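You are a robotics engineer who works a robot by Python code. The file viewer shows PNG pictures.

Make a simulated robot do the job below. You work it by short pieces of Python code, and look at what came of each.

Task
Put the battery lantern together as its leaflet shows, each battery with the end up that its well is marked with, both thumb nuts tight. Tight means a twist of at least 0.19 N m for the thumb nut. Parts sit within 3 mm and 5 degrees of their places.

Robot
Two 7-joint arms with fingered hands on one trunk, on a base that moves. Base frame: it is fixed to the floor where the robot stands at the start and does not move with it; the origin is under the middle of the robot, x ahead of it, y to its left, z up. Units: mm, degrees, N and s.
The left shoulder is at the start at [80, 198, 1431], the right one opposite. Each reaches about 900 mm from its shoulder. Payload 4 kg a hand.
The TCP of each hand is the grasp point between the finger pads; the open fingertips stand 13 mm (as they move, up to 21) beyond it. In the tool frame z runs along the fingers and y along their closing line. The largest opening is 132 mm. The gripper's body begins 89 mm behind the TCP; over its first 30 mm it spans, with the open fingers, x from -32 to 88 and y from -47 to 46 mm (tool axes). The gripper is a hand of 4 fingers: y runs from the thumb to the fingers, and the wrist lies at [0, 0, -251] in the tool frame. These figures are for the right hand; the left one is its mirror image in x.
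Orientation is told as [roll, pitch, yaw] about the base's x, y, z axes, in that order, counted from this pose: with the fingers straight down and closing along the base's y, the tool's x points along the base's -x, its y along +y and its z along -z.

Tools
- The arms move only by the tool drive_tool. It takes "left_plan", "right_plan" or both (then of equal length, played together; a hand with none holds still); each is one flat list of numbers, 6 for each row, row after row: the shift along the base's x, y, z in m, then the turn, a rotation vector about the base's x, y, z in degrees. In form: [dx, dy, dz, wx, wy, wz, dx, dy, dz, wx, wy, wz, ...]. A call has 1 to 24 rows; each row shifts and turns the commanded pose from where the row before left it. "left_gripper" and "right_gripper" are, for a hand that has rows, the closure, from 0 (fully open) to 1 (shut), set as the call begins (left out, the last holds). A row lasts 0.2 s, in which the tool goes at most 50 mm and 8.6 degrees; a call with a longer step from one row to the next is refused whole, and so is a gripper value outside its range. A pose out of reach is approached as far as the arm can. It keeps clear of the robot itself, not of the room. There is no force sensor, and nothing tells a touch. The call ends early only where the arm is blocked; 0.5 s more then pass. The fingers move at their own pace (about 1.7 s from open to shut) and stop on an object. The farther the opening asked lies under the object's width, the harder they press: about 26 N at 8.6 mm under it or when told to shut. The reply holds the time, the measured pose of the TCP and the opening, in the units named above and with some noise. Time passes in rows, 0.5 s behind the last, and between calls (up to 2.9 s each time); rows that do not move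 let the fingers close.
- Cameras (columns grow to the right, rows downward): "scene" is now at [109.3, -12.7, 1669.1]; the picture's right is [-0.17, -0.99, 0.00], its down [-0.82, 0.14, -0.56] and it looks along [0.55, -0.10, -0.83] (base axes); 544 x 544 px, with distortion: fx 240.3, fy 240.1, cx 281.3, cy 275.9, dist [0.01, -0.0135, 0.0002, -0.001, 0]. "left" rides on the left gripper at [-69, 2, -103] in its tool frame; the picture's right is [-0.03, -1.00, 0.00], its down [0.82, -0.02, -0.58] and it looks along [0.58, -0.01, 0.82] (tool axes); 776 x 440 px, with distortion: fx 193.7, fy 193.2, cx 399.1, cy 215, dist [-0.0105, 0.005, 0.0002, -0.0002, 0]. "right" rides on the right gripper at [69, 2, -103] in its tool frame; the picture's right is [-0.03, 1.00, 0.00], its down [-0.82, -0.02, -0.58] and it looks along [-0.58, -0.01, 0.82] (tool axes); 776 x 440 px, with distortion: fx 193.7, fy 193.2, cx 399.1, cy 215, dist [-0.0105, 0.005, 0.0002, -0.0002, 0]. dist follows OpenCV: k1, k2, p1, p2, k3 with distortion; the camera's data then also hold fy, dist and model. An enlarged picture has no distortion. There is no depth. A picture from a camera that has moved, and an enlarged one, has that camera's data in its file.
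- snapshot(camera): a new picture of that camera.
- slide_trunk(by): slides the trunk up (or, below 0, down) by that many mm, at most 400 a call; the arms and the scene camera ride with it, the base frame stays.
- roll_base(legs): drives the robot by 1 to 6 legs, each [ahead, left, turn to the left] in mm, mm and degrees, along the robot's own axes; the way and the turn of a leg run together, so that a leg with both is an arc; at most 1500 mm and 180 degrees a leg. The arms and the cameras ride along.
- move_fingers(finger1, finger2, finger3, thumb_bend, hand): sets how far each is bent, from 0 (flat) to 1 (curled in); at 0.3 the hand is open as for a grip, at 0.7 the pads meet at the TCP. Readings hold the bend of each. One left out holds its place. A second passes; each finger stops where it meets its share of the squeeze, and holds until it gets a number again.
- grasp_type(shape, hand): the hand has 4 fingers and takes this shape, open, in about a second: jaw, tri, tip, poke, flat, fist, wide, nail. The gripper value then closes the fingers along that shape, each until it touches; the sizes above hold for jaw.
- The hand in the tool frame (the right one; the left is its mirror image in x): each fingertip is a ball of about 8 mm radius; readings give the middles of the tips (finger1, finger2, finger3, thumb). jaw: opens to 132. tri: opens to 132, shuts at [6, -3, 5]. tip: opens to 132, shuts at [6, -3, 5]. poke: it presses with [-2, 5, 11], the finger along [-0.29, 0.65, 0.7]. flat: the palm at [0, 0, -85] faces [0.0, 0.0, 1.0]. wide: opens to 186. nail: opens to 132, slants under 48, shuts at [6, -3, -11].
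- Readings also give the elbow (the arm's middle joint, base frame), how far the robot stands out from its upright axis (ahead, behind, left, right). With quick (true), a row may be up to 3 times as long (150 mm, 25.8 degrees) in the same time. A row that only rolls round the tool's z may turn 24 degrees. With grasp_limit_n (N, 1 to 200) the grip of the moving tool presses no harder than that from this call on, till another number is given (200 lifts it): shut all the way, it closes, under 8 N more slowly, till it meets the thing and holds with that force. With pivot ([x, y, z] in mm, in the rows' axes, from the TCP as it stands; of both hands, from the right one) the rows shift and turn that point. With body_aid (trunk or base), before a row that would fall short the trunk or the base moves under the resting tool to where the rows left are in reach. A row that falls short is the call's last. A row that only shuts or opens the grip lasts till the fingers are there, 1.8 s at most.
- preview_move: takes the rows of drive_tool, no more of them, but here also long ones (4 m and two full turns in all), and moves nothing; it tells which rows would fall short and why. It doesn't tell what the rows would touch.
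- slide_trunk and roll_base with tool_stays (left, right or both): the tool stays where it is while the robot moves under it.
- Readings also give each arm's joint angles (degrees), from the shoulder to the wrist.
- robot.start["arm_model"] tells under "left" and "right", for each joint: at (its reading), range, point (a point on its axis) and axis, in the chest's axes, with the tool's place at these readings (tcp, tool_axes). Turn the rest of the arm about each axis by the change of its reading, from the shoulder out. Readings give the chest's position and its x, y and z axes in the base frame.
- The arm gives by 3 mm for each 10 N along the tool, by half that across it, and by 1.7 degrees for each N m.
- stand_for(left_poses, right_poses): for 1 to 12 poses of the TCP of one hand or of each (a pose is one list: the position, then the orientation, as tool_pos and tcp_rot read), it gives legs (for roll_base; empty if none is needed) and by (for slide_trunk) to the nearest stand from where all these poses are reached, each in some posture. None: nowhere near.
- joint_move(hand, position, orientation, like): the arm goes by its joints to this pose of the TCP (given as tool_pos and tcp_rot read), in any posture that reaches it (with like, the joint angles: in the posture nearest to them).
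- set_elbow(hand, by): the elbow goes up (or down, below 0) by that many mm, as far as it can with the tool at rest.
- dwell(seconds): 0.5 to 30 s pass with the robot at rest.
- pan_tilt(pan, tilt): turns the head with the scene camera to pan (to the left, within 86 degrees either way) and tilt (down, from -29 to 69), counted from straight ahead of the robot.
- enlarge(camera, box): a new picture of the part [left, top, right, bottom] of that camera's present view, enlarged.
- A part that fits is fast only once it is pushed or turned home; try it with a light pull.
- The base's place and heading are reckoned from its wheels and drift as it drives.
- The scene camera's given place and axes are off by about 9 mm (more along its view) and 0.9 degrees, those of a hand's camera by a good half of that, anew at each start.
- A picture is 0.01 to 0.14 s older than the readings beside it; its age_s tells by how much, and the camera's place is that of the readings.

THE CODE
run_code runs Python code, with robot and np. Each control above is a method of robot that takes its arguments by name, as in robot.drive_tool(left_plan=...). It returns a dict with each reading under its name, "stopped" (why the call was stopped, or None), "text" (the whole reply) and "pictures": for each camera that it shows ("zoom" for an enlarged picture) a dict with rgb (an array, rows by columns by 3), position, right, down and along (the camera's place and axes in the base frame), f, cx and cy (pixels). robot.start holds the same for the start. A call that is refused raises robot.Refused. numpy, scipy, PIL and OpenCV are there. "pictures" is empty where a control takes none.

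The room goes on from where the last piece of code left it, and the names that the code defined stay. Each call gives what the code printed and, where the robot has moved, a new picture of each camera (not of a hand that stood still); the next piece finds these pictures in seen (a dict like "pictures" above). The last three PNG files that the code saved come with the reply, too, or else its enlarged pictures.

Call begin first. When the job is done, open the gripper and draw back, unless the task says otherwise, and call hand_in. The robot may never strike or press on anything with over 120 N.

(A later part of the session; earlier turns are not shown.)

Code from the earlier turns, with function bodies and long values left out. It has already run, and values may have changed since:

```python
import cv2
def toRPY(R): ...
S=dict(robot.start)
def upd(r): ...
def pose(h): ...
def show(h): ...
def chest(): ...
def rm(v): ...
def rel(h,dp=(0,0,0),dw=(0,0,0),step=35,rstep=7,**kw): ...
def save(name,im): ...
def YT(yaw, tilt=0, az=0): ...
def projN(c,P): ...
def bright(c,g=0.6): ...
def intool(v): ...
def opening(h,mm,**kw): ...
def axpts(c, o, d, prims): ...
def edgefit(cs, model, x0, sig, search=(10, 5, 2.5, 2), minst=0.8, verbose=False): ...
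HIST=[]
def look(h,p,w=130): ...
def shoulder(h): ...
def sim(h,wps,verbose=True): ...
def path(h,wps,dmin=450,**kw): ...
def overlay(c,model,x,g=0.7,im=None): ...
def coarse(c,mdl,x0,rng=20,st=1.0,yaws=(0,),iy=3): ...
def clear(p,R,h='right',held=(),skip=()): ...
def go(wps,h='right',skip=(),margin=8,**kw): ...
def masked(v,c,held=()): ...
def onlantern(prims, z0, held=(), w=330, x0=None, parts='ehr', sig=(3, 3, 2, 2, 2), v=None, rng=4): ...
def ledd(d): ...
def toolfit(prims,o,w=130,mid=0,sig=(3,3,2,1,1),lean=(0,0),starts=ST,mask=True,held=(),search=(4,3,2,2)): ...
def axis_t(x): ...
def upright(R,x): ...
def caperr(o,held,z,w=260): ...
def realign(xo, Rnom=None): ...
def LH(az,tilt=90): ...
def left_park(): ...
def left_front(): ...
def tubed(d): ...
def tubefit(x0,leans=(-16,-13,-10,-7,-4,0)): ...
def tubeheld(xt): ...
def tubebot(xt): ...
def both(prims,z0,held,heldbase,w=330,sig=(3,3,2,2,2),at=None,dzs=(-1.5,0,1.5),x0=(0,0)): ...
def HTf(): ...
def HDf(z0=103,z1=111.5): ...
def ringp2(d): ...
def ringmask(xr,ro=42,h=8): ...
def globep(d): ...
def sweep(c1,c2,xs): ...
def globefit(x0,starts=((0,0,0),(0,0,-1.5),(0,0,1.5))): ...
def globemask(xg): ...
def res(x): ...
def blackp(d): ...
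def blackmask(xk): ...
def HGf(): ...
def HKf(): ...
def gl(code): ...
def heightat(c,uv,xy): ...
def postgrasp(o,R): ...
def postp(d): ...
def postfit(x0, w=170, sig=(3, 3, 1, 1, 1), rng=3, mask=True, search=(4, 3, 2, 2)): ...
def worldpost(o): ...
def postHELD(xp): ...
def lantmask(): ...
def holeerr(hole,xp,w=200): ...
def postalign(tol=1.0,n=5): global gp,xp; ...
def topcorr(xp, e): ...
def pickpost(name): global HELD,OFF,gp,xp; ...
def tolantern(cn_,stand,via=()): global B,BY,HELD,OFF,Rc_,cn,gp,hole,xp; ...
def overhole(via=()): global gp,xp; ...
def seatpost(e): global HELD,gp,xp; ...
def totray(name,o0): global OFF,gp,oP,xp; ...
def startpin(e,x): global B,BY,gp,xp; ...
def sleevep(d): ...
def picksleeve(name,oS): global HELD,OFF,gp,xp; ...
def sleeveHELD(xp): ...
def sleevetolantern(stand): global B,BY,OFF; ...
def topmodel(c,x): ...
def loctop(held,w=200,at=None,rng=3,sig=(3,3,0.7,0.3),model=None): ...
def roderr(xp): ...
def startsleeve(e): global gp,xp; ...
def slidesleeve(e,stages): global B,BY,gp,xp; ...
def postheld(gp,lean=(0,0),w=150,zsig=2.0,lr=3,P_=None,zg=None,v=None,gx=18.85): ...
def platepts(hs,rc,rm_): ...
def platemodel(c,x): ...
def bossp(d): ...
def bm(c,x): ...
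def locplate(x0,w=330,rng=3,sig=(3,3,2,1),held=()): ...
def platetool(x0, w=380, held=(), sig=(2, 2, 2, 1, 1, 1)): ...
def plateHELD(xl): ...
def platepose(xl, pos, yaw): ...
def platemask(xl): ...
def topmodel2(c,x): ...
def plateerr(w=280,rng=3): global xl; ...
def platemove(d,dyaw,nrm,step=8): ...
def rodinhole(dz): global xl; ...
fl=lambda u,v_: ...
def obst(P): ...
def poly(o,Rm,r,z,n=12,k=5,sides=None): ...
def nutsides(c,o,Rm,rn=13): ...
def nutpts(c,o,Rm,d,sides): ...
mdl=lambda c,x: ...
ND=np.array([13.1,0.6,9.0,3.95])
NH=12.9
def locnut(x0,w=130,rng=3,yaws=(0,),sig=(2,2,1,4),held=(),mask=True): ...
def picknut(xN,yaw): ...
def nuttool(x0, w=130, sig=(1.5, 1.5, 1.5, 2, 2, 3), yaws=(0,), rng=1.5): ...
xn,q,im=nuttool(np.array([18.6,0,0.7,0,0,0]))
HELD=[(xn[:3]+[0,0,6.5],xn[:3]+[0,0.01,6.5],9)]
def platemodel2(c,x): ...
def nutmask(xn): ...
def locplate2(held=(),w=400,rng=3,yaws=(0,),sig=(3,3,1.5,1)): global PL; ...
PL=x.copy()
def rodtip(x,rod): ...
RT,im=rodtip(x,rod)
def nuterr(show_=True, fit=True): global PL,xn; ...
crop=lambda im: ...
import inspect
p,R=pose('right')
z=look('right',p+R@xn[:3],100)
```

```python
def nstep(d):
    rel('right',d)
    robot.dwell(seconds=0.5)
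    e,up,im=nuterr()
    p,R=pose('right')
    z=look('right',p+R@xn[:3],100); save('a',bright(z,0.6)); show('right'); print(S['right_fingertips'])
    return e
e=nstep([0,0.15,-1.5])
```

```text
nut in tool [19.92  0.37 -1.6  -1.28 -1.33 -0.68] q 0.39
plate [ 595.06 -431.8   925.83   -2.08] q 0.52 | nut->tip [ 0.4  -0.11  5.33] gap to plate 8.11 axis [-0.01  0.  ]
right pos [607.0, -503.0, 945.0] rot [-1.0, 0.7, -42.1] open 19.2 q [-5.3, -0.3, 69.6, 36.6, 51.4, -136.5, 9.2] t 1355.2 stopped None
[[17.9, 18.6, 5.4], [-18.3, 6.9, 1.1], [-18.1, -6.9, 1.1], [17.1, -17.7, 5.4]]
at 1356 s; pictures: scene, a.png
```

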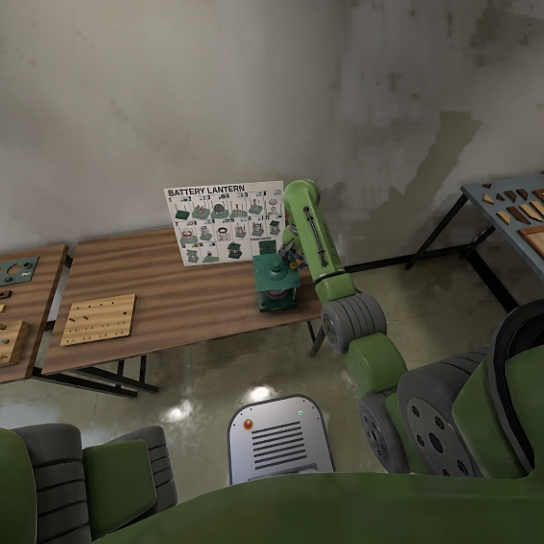

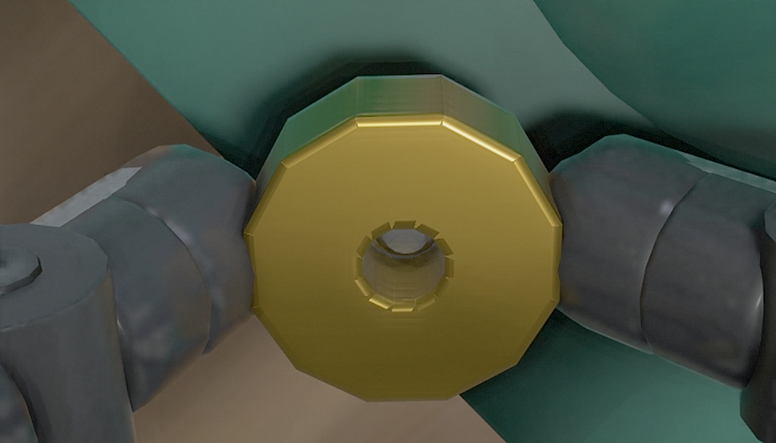

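```python
e=nstep([0.15,0,-1.5])
```

```text
nut in tool [20.12  0.26 -1.49 -1.06 -2.01 -0.15] q 0.51
plate [ 594.05 -430.57  925.48   -2.02] q 0.52 | nut->tip [0.04 0.01 6.85] gap to plate 6.59 axis [-0.02  0.01]
right pos [606.6, -501.8, 943.2] rot [-1.0, 0.8, -42.0] open 19.2 q [-5.3, -0.1, 69.1, 36.7, 51.1, -136.1, 8.9] t 1356.1 stopped None
[[17.9, 18.6, 5.4], [-18.3, 6.9, 1.1], [-18.1, -6.9, 1.1], [18.3, -17.1, 4.2]]
at 1357 s; pictures: scene, a.png
```

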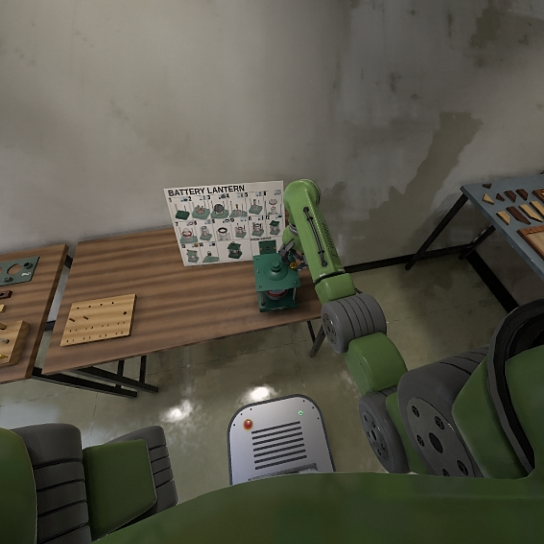

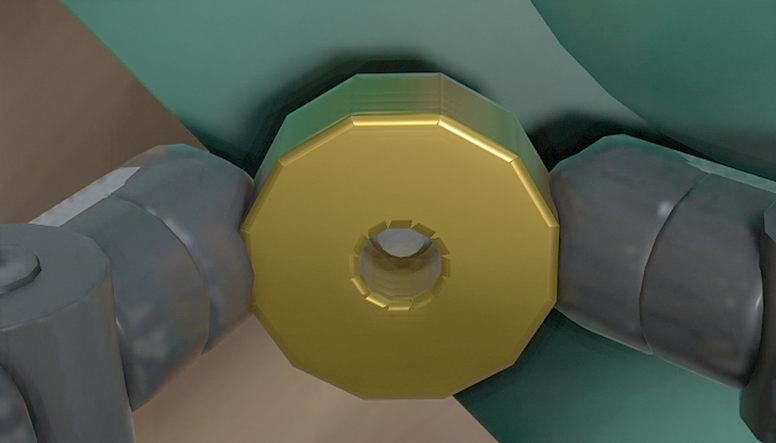

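```python
e=nstep([0,0,-1.0])
```

```text
nut in tool [20.14  0.   -1.96 -2.67 -1.17 -0.59] q 0.41
plate [ 593.99 -430.63  925.42   -2.11] q 0.51 | nut->tip [ 0.11 -0.27  6.49] gap to plate 6.95 axis [-0.03 -0.02]
right pos [606.4, -501.8, 943.1] rot [-1.0, 0.6, -42.1] open 19.2 q [-5.3, -0.2, 69.2, 36.7, 51.1, -136.1, 8.9] t 1356.9 stopped None
[[17.9, 18.6, 5.4], [-18.3, 6.9, 1.1], [-18.1, -6.9, 1.1], [18.3, -17.1, 4.2]]
at 1357 s; pictures: scene, a.png
```

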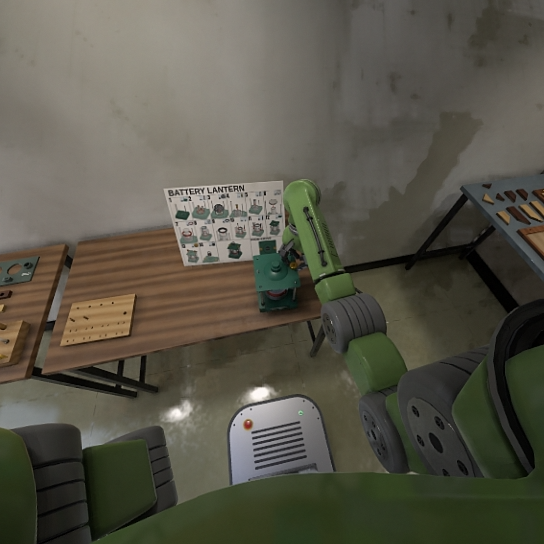

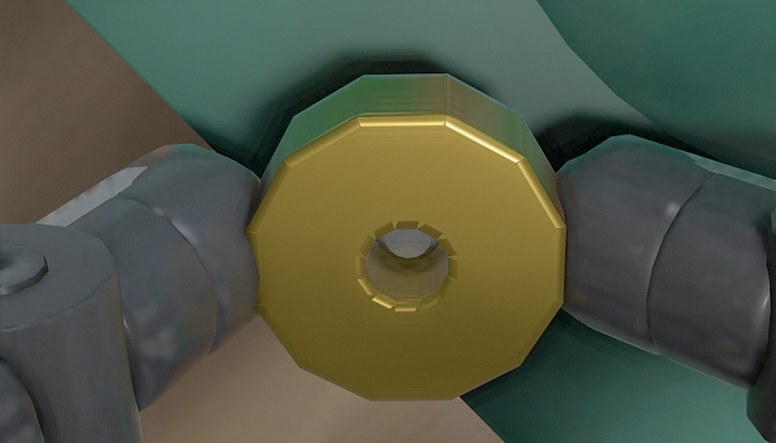

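```python
def turn(deg,dz=0,piv=None,rstep=5,**kw):
    p,R=pose('right'); piv=R@(np.array([19.6,0.2,3]) if piv is None else np.array(piv))
    return rel('right',[0,0,dz],[0,0,deg],rstep=rstep,pivot=[float(a) for a in piv],**kw)
turn(-45,-0.1)
robot.dwell(seconds=0.5)
def nview():
    e,up,im=nuterr()
    p,R=pose('right')
    z=look('right',p+R@xn[:3],100); save('a',bright(z,0.6)); show('right'); print(S['right_fingertips']); return e
e=nview()
```

```text
nut in tool [20.17  0.04 -1.89 -1.96 -0.84 -1.99] q 0.45
plate [ 595.17 -429.66  924.35   -2.16] q 0.53 | nut->tip [-0.03 -0.02  7.12] gap to plate 6.32 axis [-0.02 -0.  ]
right pos [593.8, -507.5, 941.4] rot [-1.0, 0.8, -87.2] open 19.2 q [-4.1, -6.6, 79.8, 29.8, 48.4, -130.8, 49.4] t 1359.9 stopped None
[[17.9, 18.6, 5.4], [-18.3, 6.9, 1.1], [-18.1, -6.9, 1.1], [17.9, -18.2, 4.7]]
at 1360 s; pictures: scene, right, a.png
```

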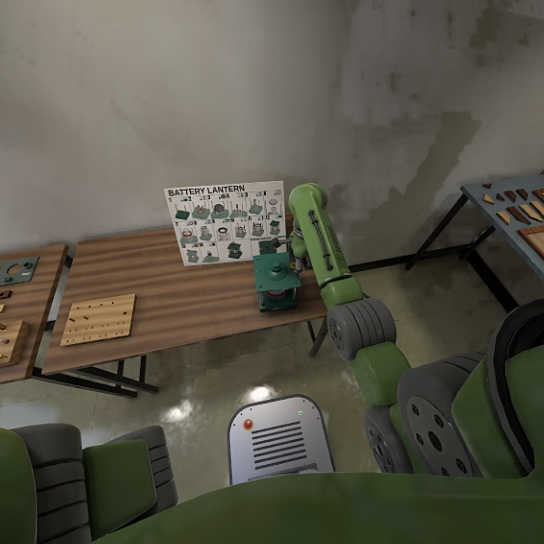

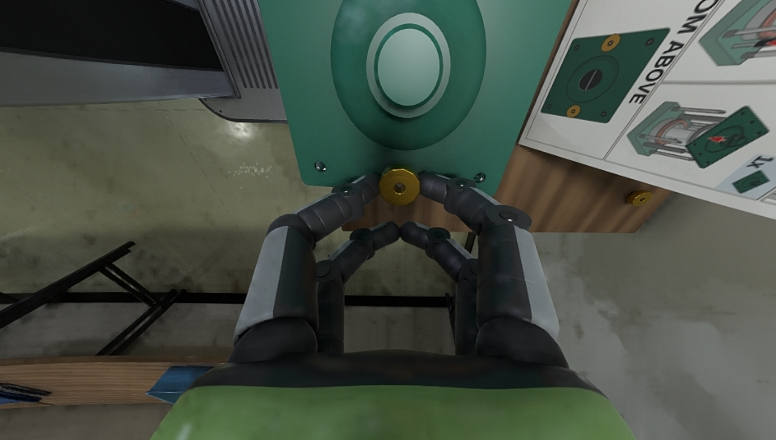

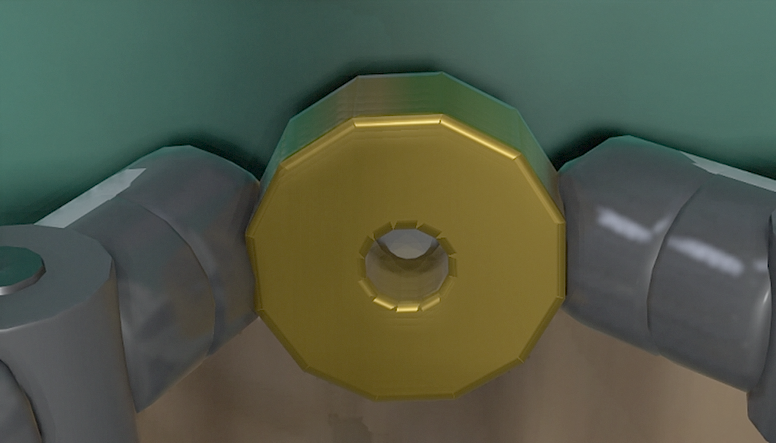

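```python
turn(-50,-0.15)
robot.dwell(seconds=0.5)
e=nview()
```

```text
nut in tool [20.59 -0.05 -2.62 -0.68  0.05 -2.13] q 0.42
plate [ 595.68 -431.48  924.87   -2.25] q 0.54 | nut->tip [-0.24 -0.18  6.7 ] gap to plate 6.74 axis [-0.01 -0.01]
right pos [578.6, -503.2, 941.6] rot [-0.6, 0.8, -136.9] open 19.3 q [-5.0, -13.5, 88.3, 27.8, 46.9, -128.2, 98.4] t 1363.1 stopped None
[[17.9, 18.6, 5.4], [-18.3, 6.9, 1.1], [-18.1, -6.9, 1.1], [17.9, -18.2, 4.7]]
at 1364 s; pictures: scene, right, a.png
```

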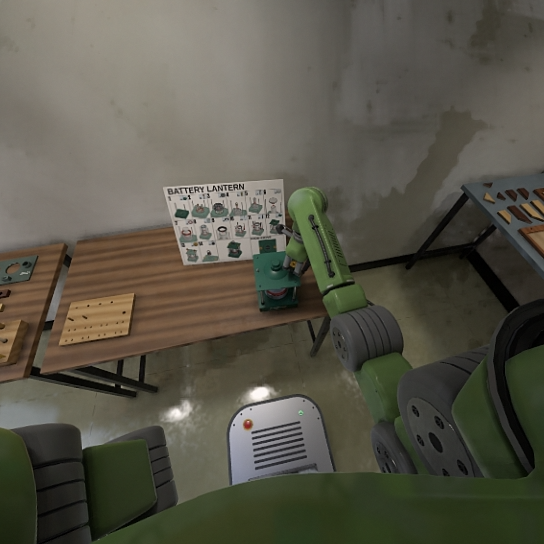

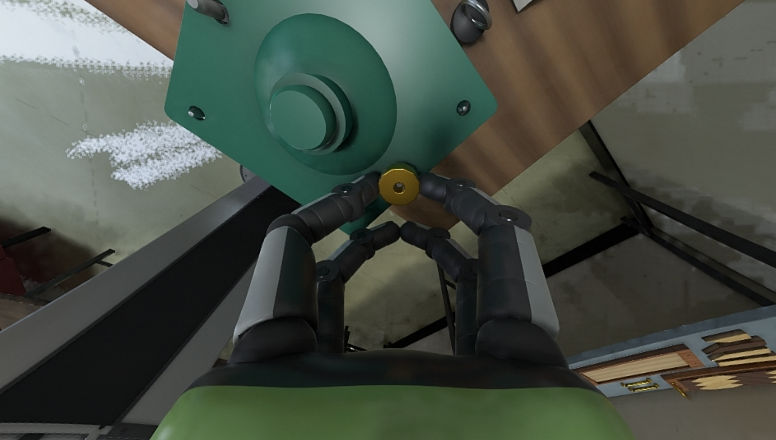

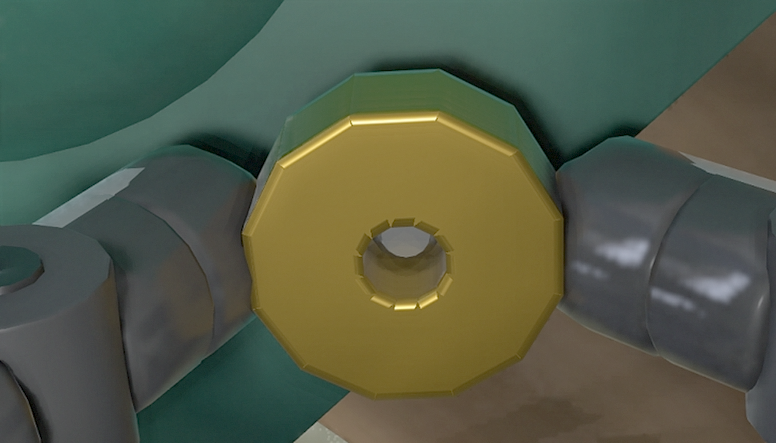

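```python
opening('right',34,wait=0)
rel('right',[0,0,1.5])
turn(90,0,rstep=8)
robot.dwell(seconds=0.5)
def nutfree(rod,gap0,yw=None,show_=False):
    # plate, then nut on the rod: only height and yaw (and a little play) are free
    global PL
    x,q,v,im=locplate2(nutmask(np.array([19,0,0.]))); 
    if q>0.3: PL=x.copy()
    p,R=v['tool']; tp=x[:3]+rm([0,0,x[3]])@np.array([rod[0],rod[1],gap0+NH]); tt=R.T@(tp-p)
    y0=toRPY(R)[2]
    v2=look('right',tp,110); ct=intool(v2); m=masked(v2,ct); out=[]
    up=R.T@[0,0,1.]
    for yw_ in ((0,10,-10) if yw is None else (yw,)):
        Rm=lambda a: R.T@rm([0,0,y0+a])
        sd=nutsides(ct,tt,Rm(yw_))
        mdl=lambda c,x,sd=sd: nutpts(c,tt+R.T@x[:3],Rm(x[3]),ND,sd)
        xx=coarse(m,mdl,np.array([0,0,0,yw_],float),1.2,0.2)
        out.append(edgefit([m],mdl,xx,(0.4,0.4,1.5,5),search=(4,3,2,2))+(mdl,))
    d,q2,mdl=max(out,key=lambda t:t[1]); t=tt+R.T@d[:3]
    print('plate',x,'q %.2f'%q,'| nut d',d,'q %.2f'%q2,'gap %.2f'%(gap0+d[2]),'top in tool',t,'tcp over plate %.1f'%(p[2]-x[2]))
    return d,t,overlay(m,mdl,d,0.7),v2
d,t,im,v2=nutfree(RT,6.6); save('a',im); show('right'); print(S['right_fingertips'])
```

```text
open 33.8 tips [[18.1, 24.1, 5.3], [-18.3, 24.1, 5.1], [-17.1, -23.8, 5.5], [17.6, -24.2, 5.0]] [0.6, 0.6, 0.6, 0.6]
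plate [ 594.32 -431.39  925.94   -1.98] q 0.55 | nut d [ 0.03 -0.15 -0.72  2.52] q 0.49 gap 5.88 top in tool [19.99  0.72 -0.72] tcp over plate 17.8
right pos [605.5, -504.4, 943.7] rot [-1.2, 0.9, -47.1] open 33.8 q [-5.0, -0.2, 71.1, 36.0, 53.2, -139.0, 15.8] t 1368.5 stopped None
[[18.1, 24.1, 5.3], [-17.9, 24.8, 4.7], [-17.1, -23.8, 5.5], [17.6, -24.2, 5.0]]
at 1369 s; pictures: scene, right, a.png
```

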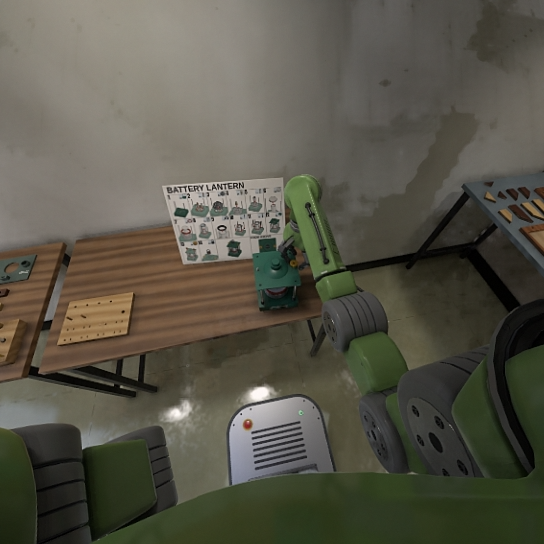

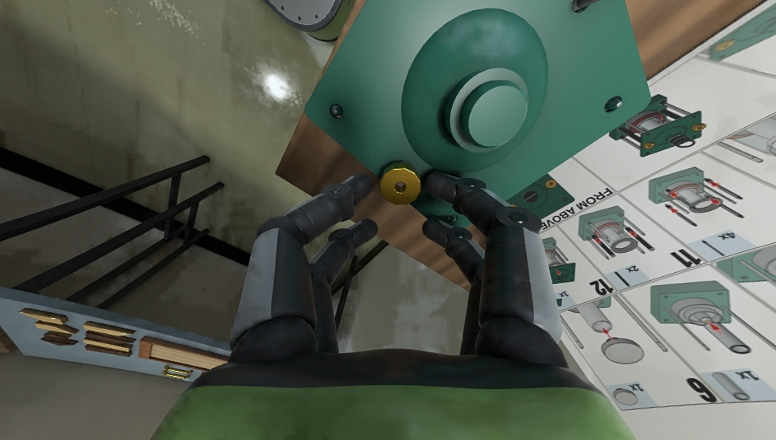

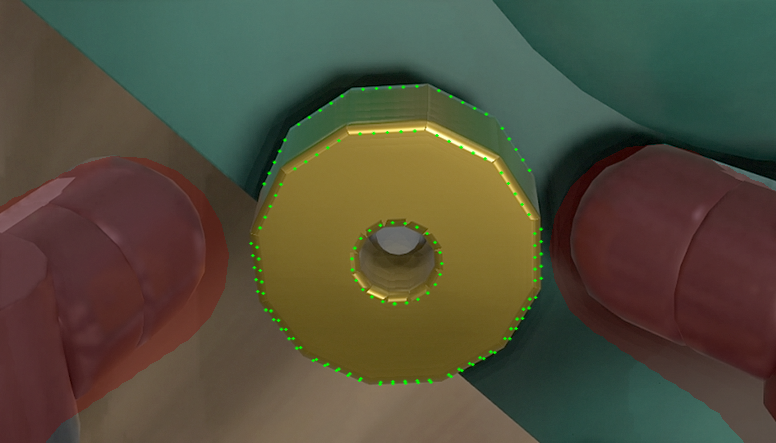

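```python
LOG=[]
def cycle(rod,gap,t,d,ang=90,lim=8,z0=1.0,press=0.6,dz=-0.25,op=14):
    p,R=pose('right')
    corr=(t-[19.0,0.3,z0])*[0.9,0.8,0.9]
    if np.abs(corr).max()>0.3 or abs(d[3])>3: 
        rel('right',R@corr,[0,0,d[3] if abs(d[3])>3 else 0],pivot=[float(a) for a in R@np.array([19,0.3,3.])])
    upd(robot.drive_tool(right_plan=[0]*6,right_gripper=1-op/132.,grasp_limit_n=lim)); upd(robot.dwell(seconds=0.5))
    tips=np.array(S['right_fingertips']); 
    if press: rel('right',[0,0,-press])
    turn(-ang,dz,piv=[19,0.3,3],rstep=7)
    p,R=pose('right'); z=look('right',p+R@np.array([19,0.3,z0]),110); tips2=np.array(S['right_fingertips'])
    upd(robot.drive_tool(right_plan=[0]*6,right_gripper=1-33/132.))
    turn(ang,press,piv=[19,0.3,3],rstep=8); upd(robot.dwell(seconds=0.5))
    print('tips',tips[[0,3],1],tips2[[0,3],1],'yaw %.1f'%toRPY(pose('right')[1])[2])
    d,t,im,v2=nutfree(rod,gap); LOG.append((ang,gap+d[2],d[3]))
    return gap+d[2],t,d,im,z
gap=5.88
for i in range(3):
    gap,t,d,im,z=cycle(RT,gap,t,d)
save('a',im); save('b',bright(z,0.7))
```

```text
tips [ 19.2 -18.5] [ 19.2 -16.4] yaw -47.1
plate [ 594.03 -431.54  925.4    -2.06] q 0.53 | nut d [-0.18  0.18  0.42  3.9 ] q 0.52 gap 6.30 top in tool [18.55 -0.54  0.41] tcp over plate 19.3
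tips [ 19.5 -18.2] [ 19.5 -17. ] yaw -43.2
plate [ 593.38 -431.27  924.66   -2.02] q 0.52 | nut d [ 0.02 -0.12 -0.88  1.91] q 0.47 gap 5.41 top in tool [18.46  0.34  1.21] tcp over plate 19.2
tips [ 19.6 -18.3] [ 18.  -18.4] yaw -43.1
plate [ 593.86 -431.17  924.81   -2.13] q 0.53 | nut d [-0.21  0.14  0.31  2.82] q 0.48 gap 5.72 top in tool [20.14 -0.16 -0.22] tcp over plate 18.2
at 1402 s; pictures: scene, right, a.png, b.png
```

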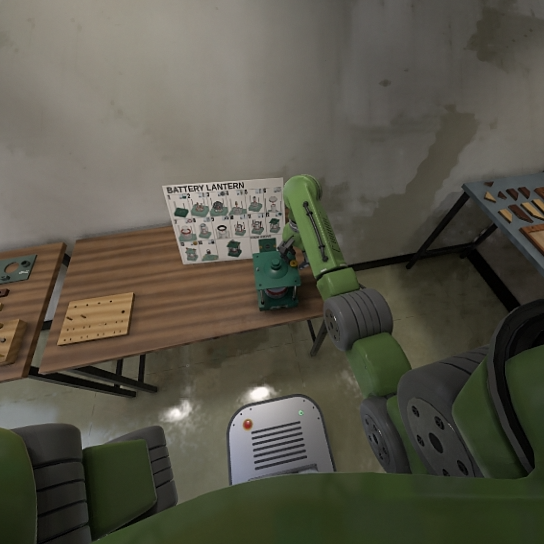

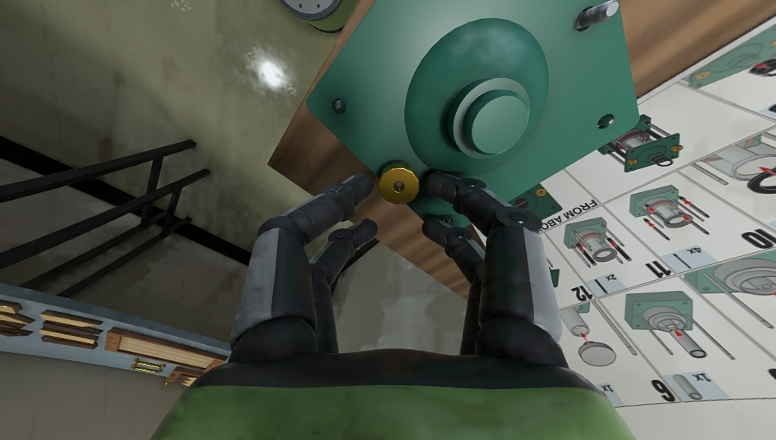

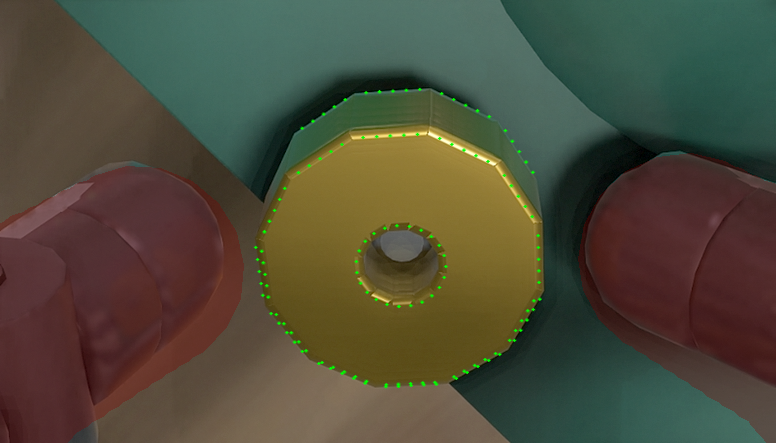

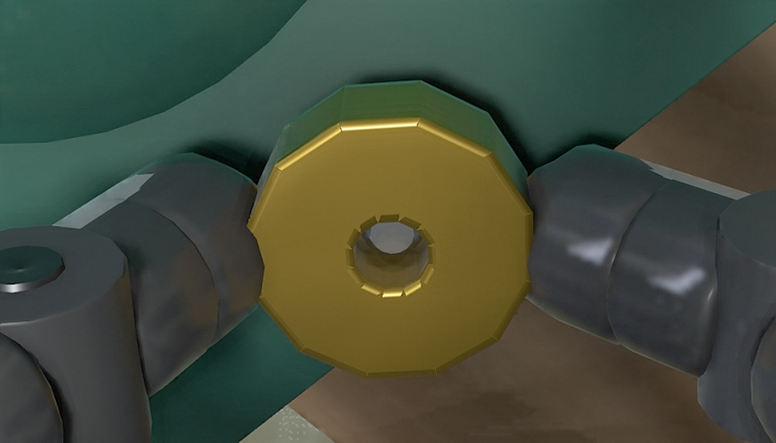

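```python
def tipdepth(v2,t,h0):
    ct=intool(v2); p,R=v2['tool']; up=R.T@[0,0,1.]
    c=dict(ct)
    # hole rim first, then the visible arc of the rod tip
    m1=lambda c,x: axpts(c,t+R.T@[x[0],x[1],0],up,[('c',0,3.95,-180,180,36)])
    x,q=edgefit([c],m1,[0,0],(0.4,0.4),search=(3,2,2))
    o=t+R.T@[x[0],x[1],0]
    best=[]
    im=cv2.GaussianBlur(v2['rgb'].astype(np.float32),(0,0),1.0)
    for h in np.arange(-1.5,9,0.05):
        P1=axpts(c,o,up,[('c',-h,1.8,-50,50,15)])[0]; P2=axpts(c,o,up,[('c',-h,2.35,-50,50,15)])[0]
        u1=projN(c,P1).astype(np.float32); u2=projN(c,P2).astype(np.float32)
        f=lambda u: cv2.remap(im,u[None,:,0],u[None,:,1],cv2.INTER_LINEAR)[0,:,2].mean()
        best.append((f(u1)-f(u2),h))
    s,h=max(best); return h,s
v2=HIST[-1]; print(tipdepth(v2,t,0))
_cycle=cycle
def cyc(n,rod,**kw):
    global gap,t,d,im,z
    for i in range(n):
        gap,t,d,im,z=cycle(rod,gap,t,d,**kw); h,s=tipdepth(HIST[-1],t,0); print('   >>> tip depth %.2f (%.0f) total turn %d'%(h,s,sum(l[0] for l in LOG)))
    save('a',im); save('b',bright(z,0.7))
turn(-4,0,piv=[19,0.3,3]); d[3]=0
cyc(6,RT)
```

```text
(np.float64(2.850000000000004), np.float32(46.457935))
tips [ 18.3 -18. ] [ 18.3 -16.7] yaw -47.0
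plate [ 593.69 -431.75  924.52   -2.08] q 0.53 | nut d [-0.12  0.03 -0.53  6.21] q 0.49 gap 5.19 top in tool [18.56  1.01  0.83] tcp over plate 18.7
   >>> tip depth 2.75 (48) total turn 360
tips [ 19.4 -17.4] [ 18.9 -17.4] yaw -40.7
plate [ 593.65 -431.81  925.51   -2.03] q 0.49 | nut d [-0.27  0.24  0.33 -1.01] q 0.49 gap 5.52 top in tool [18.95  0.45  0.56] tcp over plate 18.7
   >>> tip depth 2.85 (43) total turn 450
tips [ 18.7 -18.4] [ 18.1 -18.4] yaw -40.5
plate [ 593.63 -430.87  925.41   -1.97] q 0.49 | nut d [-0.02  0.13 -0.54 -9.77] q 0.39 gap 4.98 top in tool [19.28  0.29  0.64] tcp over plate 18.3
   >>> tip depth 2.85 (41) total turn 540
tips [ 18.6 -18.1] [ 19.3 -18.1] yaw -50.2
plate [ 593.14 -430.97  923.74   -1.98] q 0.53 | nut d [-0.21  0.24 -0.05  9.4 ] q 0.59 gap 4.92 top in tool [18.92  0.94  0.05] tcp over plate 17.6
   >>> tip depth 2.85 (48) total turn 630
tips [ 18.6 -18. ] [ 19.8 -18. ] yaw -40.9
plate [ 594.79 -432.69  925.     -2.05] q 0.48 | nut d [-0.19  0.15 -0.4   3.42] q 0.54 gap 4.52 top in tool [17.63 -0.54  0.67] tcp over plate 17.8
   >>> tip depth 2.75 (35) total turn 720
tips [ 18.4 -18.8] [ 18.4 -17.7] yaw -37.5
plate [ 594.1  -430.84  924.85   -2.13] q 0.48 | nut d [-0.25  0.15 -0.16  2.14] q 0.51 gap 4.36 top in tool [19.79 -0.33  0.34] tcp over plate 17.4
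   >>> tip depth 2.85 (42) total turn 810
at 1470 s; pictures: scene, right, a.png, b.png
```

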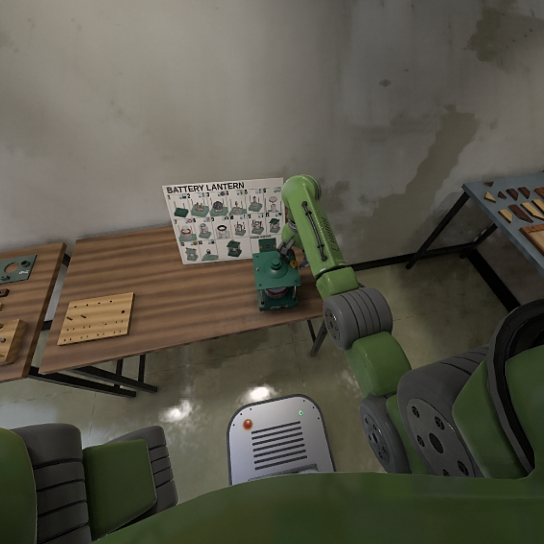

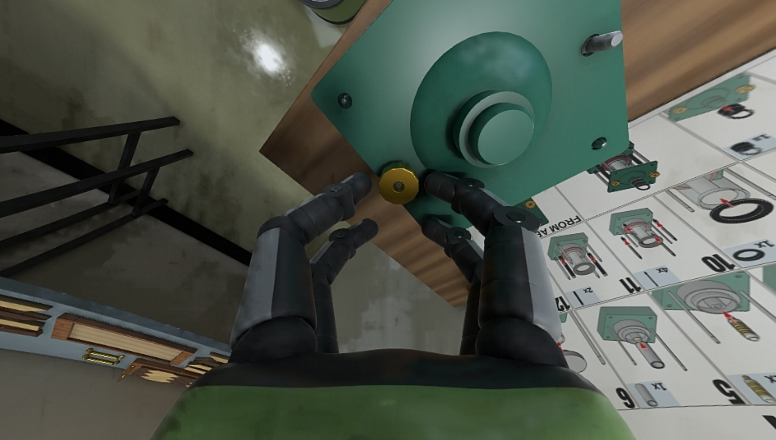

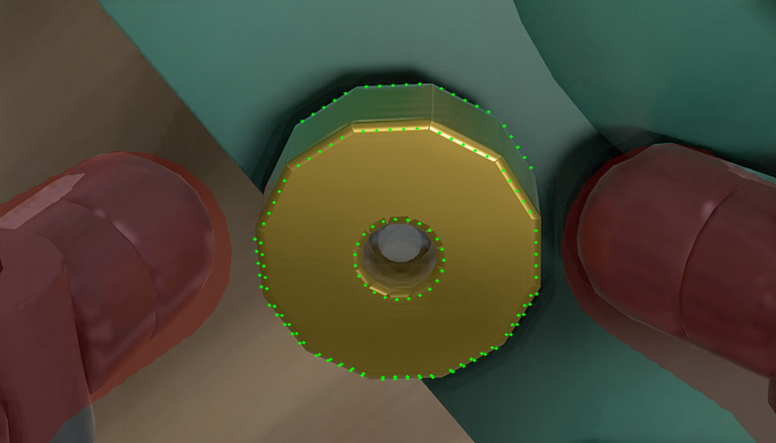

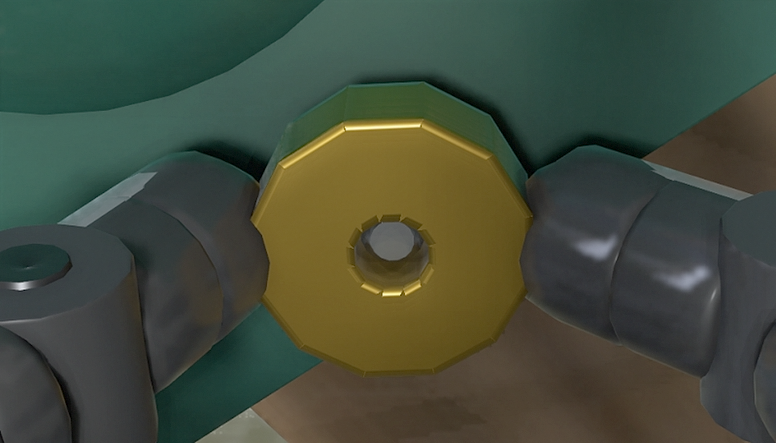

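```python
src=inspect.getsource(tipdepth).replace('-50,50,15','130,230,15'); exec(src)
print(tipdepth(HIST[-1],t,0))
def cyc(n,rod,y0,**kw):
    global gap,t,d,im,z
    for i in range(n):
        yw=toRPY(pose('right')[1])[2]; d[3]=(y0-yw+180)%360-180
        gap,t,d,im,z=cycle(rod,gap,t,d,**kw); h,s=tipdepth(HIST[-1],t,0); print('   >>> tip depth %.2f (%.0f) total turn %d'%(h,s,sum(l[0] for l in LOG)))
        if S['stopped']: print('stop'); break
    save('a',im); save('b',bright(z,0.7))
cyc(11,RT,-47,press=0.2,z0=1.3)
```

```text
(np.float64(3.5000000000000044), np.float32(45.84807))
tips [ 19.2 -17.8] [ 19.2 -18.3] yaw -47.1
plate [ 593.66 -431.95  924.8    -2.03] q 0.55 | nut d [-0.19  0.17 -0.23 -9.14] q 0.60 gap 4.13 top in tool [20.02  1.07  1.73] tcp over plate 18.5
   >>> tip depth 3.20 (60) total turn 900
tips [ 18.7 -17.2] [ 20.2 -17.2] yaw -47.1
plate [ 593.21 -430.3   925.34   -2.13] q 0.51 | nut d [-0.06  0.03 -0.56 -4.35] q 0.57 gap 3.57 top in tool [18.28 -0.85  1.69] tcp over plate 17.9
   >>> tip depth 2.95 (54) total turn 990
tips [ 18.7 -16.8] [ 18.7 -18.6] yaw -47.1
plate [ 595.44 -431.76  925.22   -2.07] q 0.53 | nut d [-0.22  0.17  0.08 -1.59] q 0.53 gap 3.65 top in tool [19.6   1.08  1.18] tcp over plate 17.5
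   >>> tip depth 2.65 (56) total turn 1080
tips [ 18.5 -18.6] [ 18.8 -16.5] yaw -46.7
plate [ 593.92 -432.26  925.22   -2.15] q 0.51 | nut d [-0.19  0.17 -0.28  1.32] q 0.51 gap 3.38 top in tool [19.36  0.74  0.56] tcp over plate 16.6
   >>> tip depth 2.40 (57) total turn 1170
tips [ 18.7 -16.7] [ 18.7 -16.7] yaw -46.9
plate [ 594.45 -431.43  925.82   -2.24] q 0.51 | nut d [ 0.01  0.03 -0.62  2.64] q 0.45 gap 2.76 top in tool [18.5   0.12  2.21] tcp over plate 17.6
   >>> tip depth 2.15 (56) total turn 1260
tips [ 18.9 -16.5] [ 18.9 -16.5] yaw -46.6
plate [ 594.06 -431.77  925.21   -2.09] q 0.51 | nut d [-0.26  0.1  -0.01  4.29] q 0.52 gap 2.75 top in tool [18.98  0.17  0.16] tcp over plate 15.5
   >>> tip depth 1.90 (57) total turn 1350
tips [ 19.1 -17. ] [ 19.1 -16.7] yaw -46.7
plate [ 595.54 -431.63  924.07   -2.39] q 0.53 | nut d [-0.27 -0.04 -0.26 -5.37] q 0.53 gap 2.49 top in tool [18.78  1.11  2.91] tcp over plate 18.0
   >>> tip depth 1.80 (57) total turn 1440
tips [ 19.  -16.5] [ 19.  -17.4] yaw -46.7
plate [ 594.49 -430.89  924.75   -2.23] q 0.52 | nut d [-0.37 -0.04  0.05  4.88] q 0.57 gap 2.55 top in tool [20.34 -0.37  0.87] tcp over plate 15.9
   >>> tip depth 1.75 (58) total turn 1530
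tips [ 18.9 -17. ] [ 20.1 -15.9] yaw -46.6
plate [ 594.05 -432.03  924.64   -2.28] q 0.51 | nut d [-0.26 -0.17 -0.22  4.46] q 0.47 gap 2.33 top in tool [17.93 -0.94  0.8 ] tcp over plate 15.7
   >>> tip depth 1.75 (54) total turn 1620
tips [ 19.2 -16.3] [ 19.2 -16.4] yaw -46.7
plate [ 594.29 -431.85  925.19   -2.29] q 0.51 | nut d [-0.39 -0.12  0.13  3.46] q 0.49 gap 2.45 top in tool [18.8   1.22  0.76] tcp over plate 15.9
   >>> tip depth 1.80 (54) total turn 1710
tips [ 18.9 -17.9] [ 18.3 -18. ] yaw -46.5
plate [ 594.59 -431.19  924.58   -2.21] q 0.53 | nut d [-0.34 -0.14 -0.08  3.02] q 0.47 gap 2.38 top in tool [19.69  0.4   1.61] tcp over plate 16.6
   >>> tip depth 1.85 (56) total turn 1800
at 1591 s; pictures: scene, right, a.png, b.png
```

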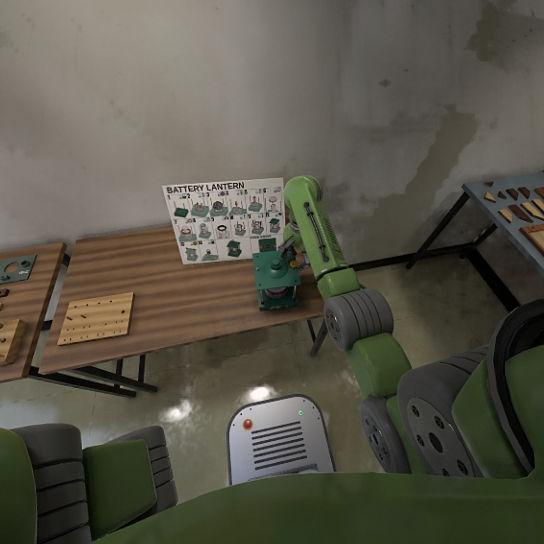

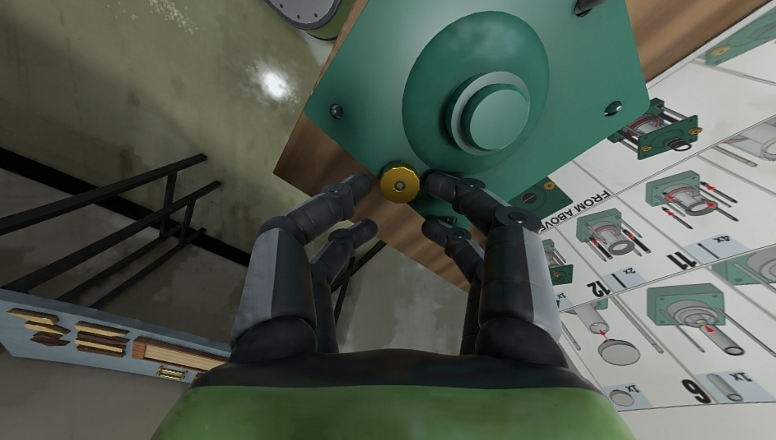

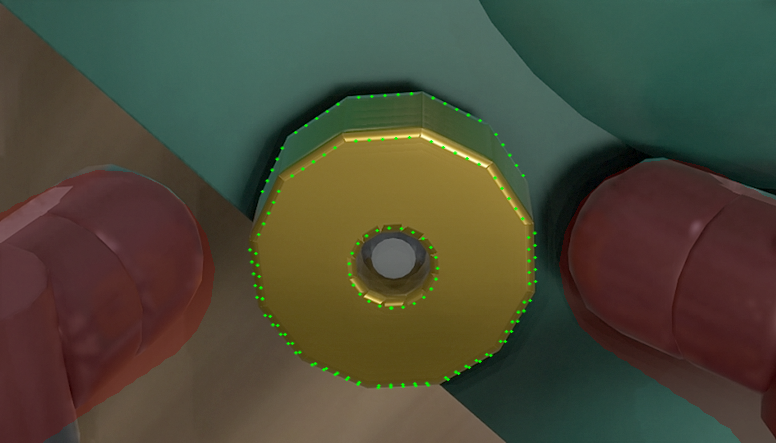

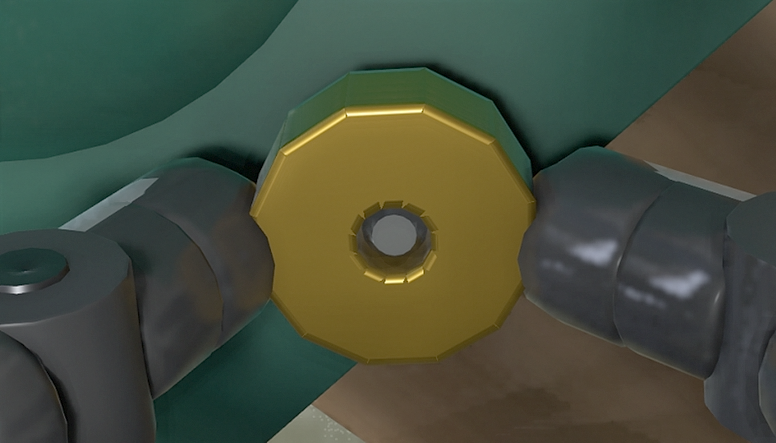

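```python
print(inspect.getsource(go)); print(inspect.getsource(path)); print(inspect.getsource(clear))
rel('right',[0,0,45])
N1=PL[:3]+rm([0,0,PL[3]])@np.array([RT[0],RT[1],0])
for yw in (45,60,75,88):
    Rv=YT(yw,34,yw); dirv=np.array([np.cos(np.radians(yw)),np.sin(np.radians(yw)),0])
    for dist in (55,70,85):
        p=N1-dist*dirv+[0,0,-42]; cam=p+Rv@[69,2,-103]
        print(yw,dist,clear(p,Rv),'cam over plate',(cam-N1).round(0),'wrist',np.linalg.norm(p-251*Rv[:,2]-(np.array(chest())+[80,-198,0])).round(0))
```

```text
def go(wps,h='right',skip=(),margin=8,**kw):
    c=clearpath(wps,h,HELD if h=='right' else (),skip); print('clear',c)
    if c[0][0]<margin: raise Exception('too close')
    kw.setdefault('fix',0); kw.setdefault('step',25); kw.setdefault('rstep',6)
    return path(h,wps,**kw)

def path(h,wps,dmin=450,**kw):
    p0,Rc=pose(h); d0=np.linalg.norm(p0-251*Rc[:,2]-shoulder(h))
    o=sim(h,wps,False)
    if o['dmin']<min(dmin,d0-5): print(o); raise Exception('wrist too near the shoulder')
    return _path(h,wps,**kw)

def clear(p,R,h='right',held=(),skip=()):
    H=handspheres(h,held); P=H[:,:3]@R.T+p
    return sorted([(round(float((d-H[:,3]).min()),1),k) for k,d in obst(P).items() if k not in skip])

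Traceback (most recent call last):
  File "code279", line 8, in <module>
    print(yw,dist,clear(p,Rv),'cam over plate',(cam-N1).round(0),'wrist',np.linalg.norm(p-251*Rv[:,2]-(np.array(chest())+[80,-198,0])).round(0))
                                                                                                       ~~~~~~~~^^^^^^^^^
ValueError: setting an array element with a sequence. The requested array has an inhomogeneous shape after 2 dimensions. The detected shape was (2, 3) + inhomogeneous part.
at 1592 s; pictures: scene, right
```

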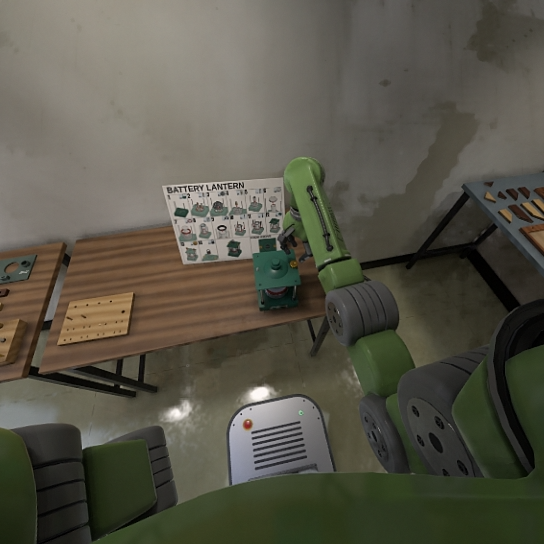

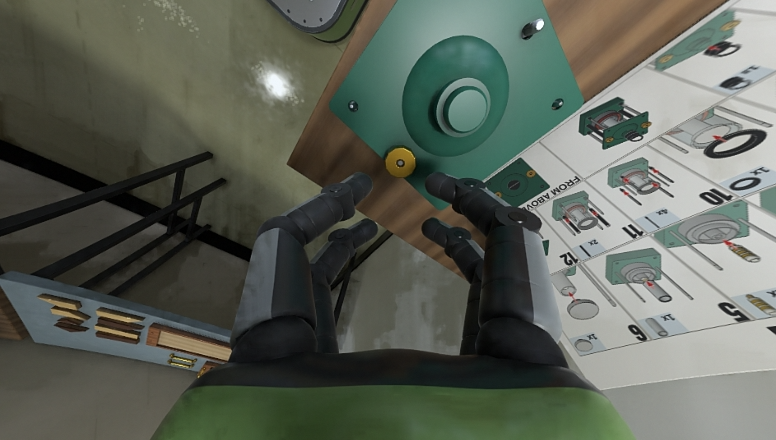

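```python
print(HELD)
opening('right',90,wait=0)
for yw in (45,60,75,88):
    Rv=YT(yw,34,yw); dirv=np.array([np.cos(np.radians(yw)),np.sin(np.radians(yw)),0])
    for dist in (55,70,85):
        p=N1-dist*dirv+[0,0,-42]; cam=p+Rv@[69,2,-103]
        print(yw,dist,clear(p,Rv)[:2],'cam over plate',(cam-N1).round(0),'wrist',np.linalg.norm(p-251*Rv[:,2]-shoulder('right')).round(0))
```

```text
[(array([19.06, -0.06,  6.7 ]), array([19.06, -0.05,  6.7 ]), 9)]
open 89.2 tips [[18.0, 52.4, 5.8], [-17.5, 53.2, 5.8], [-17.8, -51.6, 6.3], [19.1, -52.9, 5.9]] [0.43, 0.43, 0.43, 0.43]
45 55 [(-1.5, 'post-1-1'), (0.5, 'plate')] cam over plate [-121. -119.    5.] wrist 402.0
45 70 [(7.6, 'post-1-1'), (9.8, 'plate')] cam over plate [-132. -129.    5.] wrist 396.0
45 85 [(20.2, 'plate'), (21.3, 'post-1-1')] cam over plate [-143. -140.    5.] wrist 391.0
60 55 [(2.1, 'post-1-1'), (3.2, 'plate')] cam over plate [ -87. -146.    5.] wrist 441.0
60 70 [(15.5, 'plate'), (16.9, 'post-1-1')] cam over plate [ -94. -159.    5.] wrist 438.0
60 85 [(29.0, 'plate'), (31.9, 'post-1-1')] cam over plate [-102. -172.    5.] wrist 436.0
75 55 [(15.6, 'post-1-1'), (17.7, 'plate')] cam over plate [ -46. -163.    5.] wrist 485.0
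75 70 [(30.6, 'post-1-1'), (31.0, 'plate')] cam over plate [ -50. -178.    5.] wrist 485.0
75 85 [(43.6, 'plate'), (45.6, 'post-1-1')] cam over plate [ -54. -192.    5.] wrist 487.0
88 55 [(27.7, 'post1-1'), (28.1, 'post-1-1')] cam over plate [  -8. -170.    5.] wrist 523.0
88 70 [(42.6, 'plate'), (42.7, 'post1-1')] cam over plate [  -8. -185.    5.] wrist 527.0
88 85 [(55.1, 'plate'), (57.7, 'post1-1')] cam over plate [  -9. -200.    5.] wrist 531.0
at 1593 s; pictures: scene, right
```

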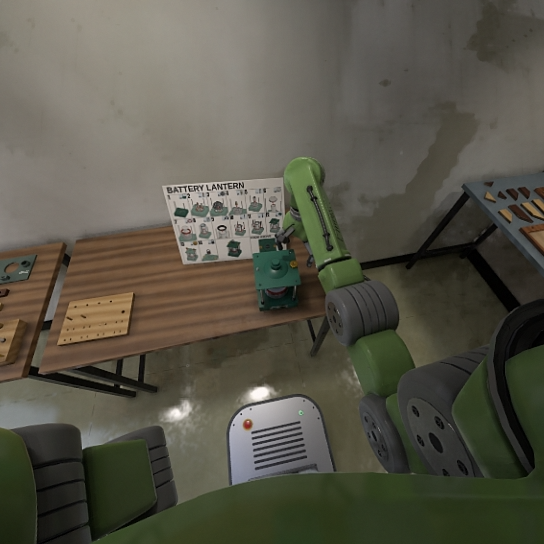

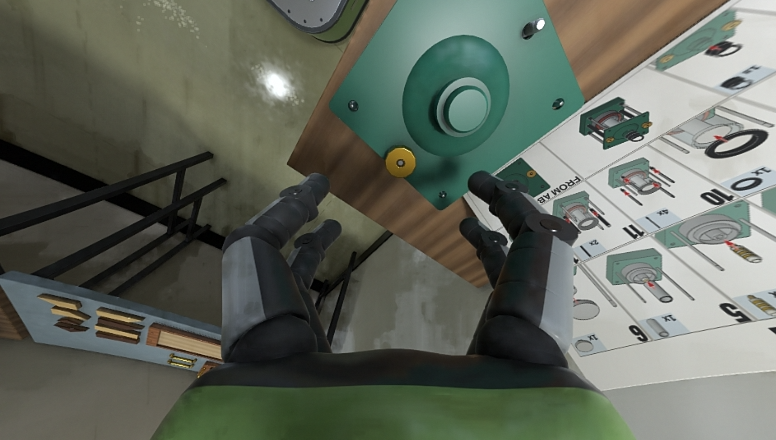

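```python
HELD=[]
yw=85; Rv=YT(yw,34,yw); dirv=np.array([np.cos(np.radians(yw)),np.sin(np.radians(yw)),0]); pv=N1-55*dirv+[0,0,-44]
p,R=pose('right')
wps=[(np.array([600,-570,975.]),YT(-40)),(np.array([600,-580,960.]),YT(20)),(np.array([595,-580,940.]),YT(85,15,85)),(pv+[0,-25,0],Rv),(pv,Rv)]
print(sim('right',wps,False))
go(wps,fix=1); show('right')
v=look('right',N1+[0,0,6],90); save('a',bright(v,0.6)[::-1,::-1])
v=look('right',N1+[0,0,-30],260); save('b',bright(v,0.6)[::-1,::-1])
```

```text
{'dmin': 468, 'dmax': 522, 'J2min': -4, 'J6min': 133, 'J7': (-137, 7), 'err': np.float64(0.0)}
clear [(25.2, 'post-1-1'), (27.8, 'rod-1'), (27.9, 'spigot'), (28.3, 'plate')]
right pos [585.8, -543.2, 880.7] rot [0.0, -34.4, 84.9] open 89.4 q [17.8, -1.6, 50.9, 48.0, 80.6, -128.8, -139.9] t 1604.2 stopped None
right pos [585.8, -543.2, 880.7] rot [0.0, -34.4, 84.9] open 89.4 q [17.8, -1.6, 50.9, 48.0, 80.6, -128.8, -139.9] t 1604.2 stopped None
at 1604 s; pictures: scene, right, a.png, b.png
```

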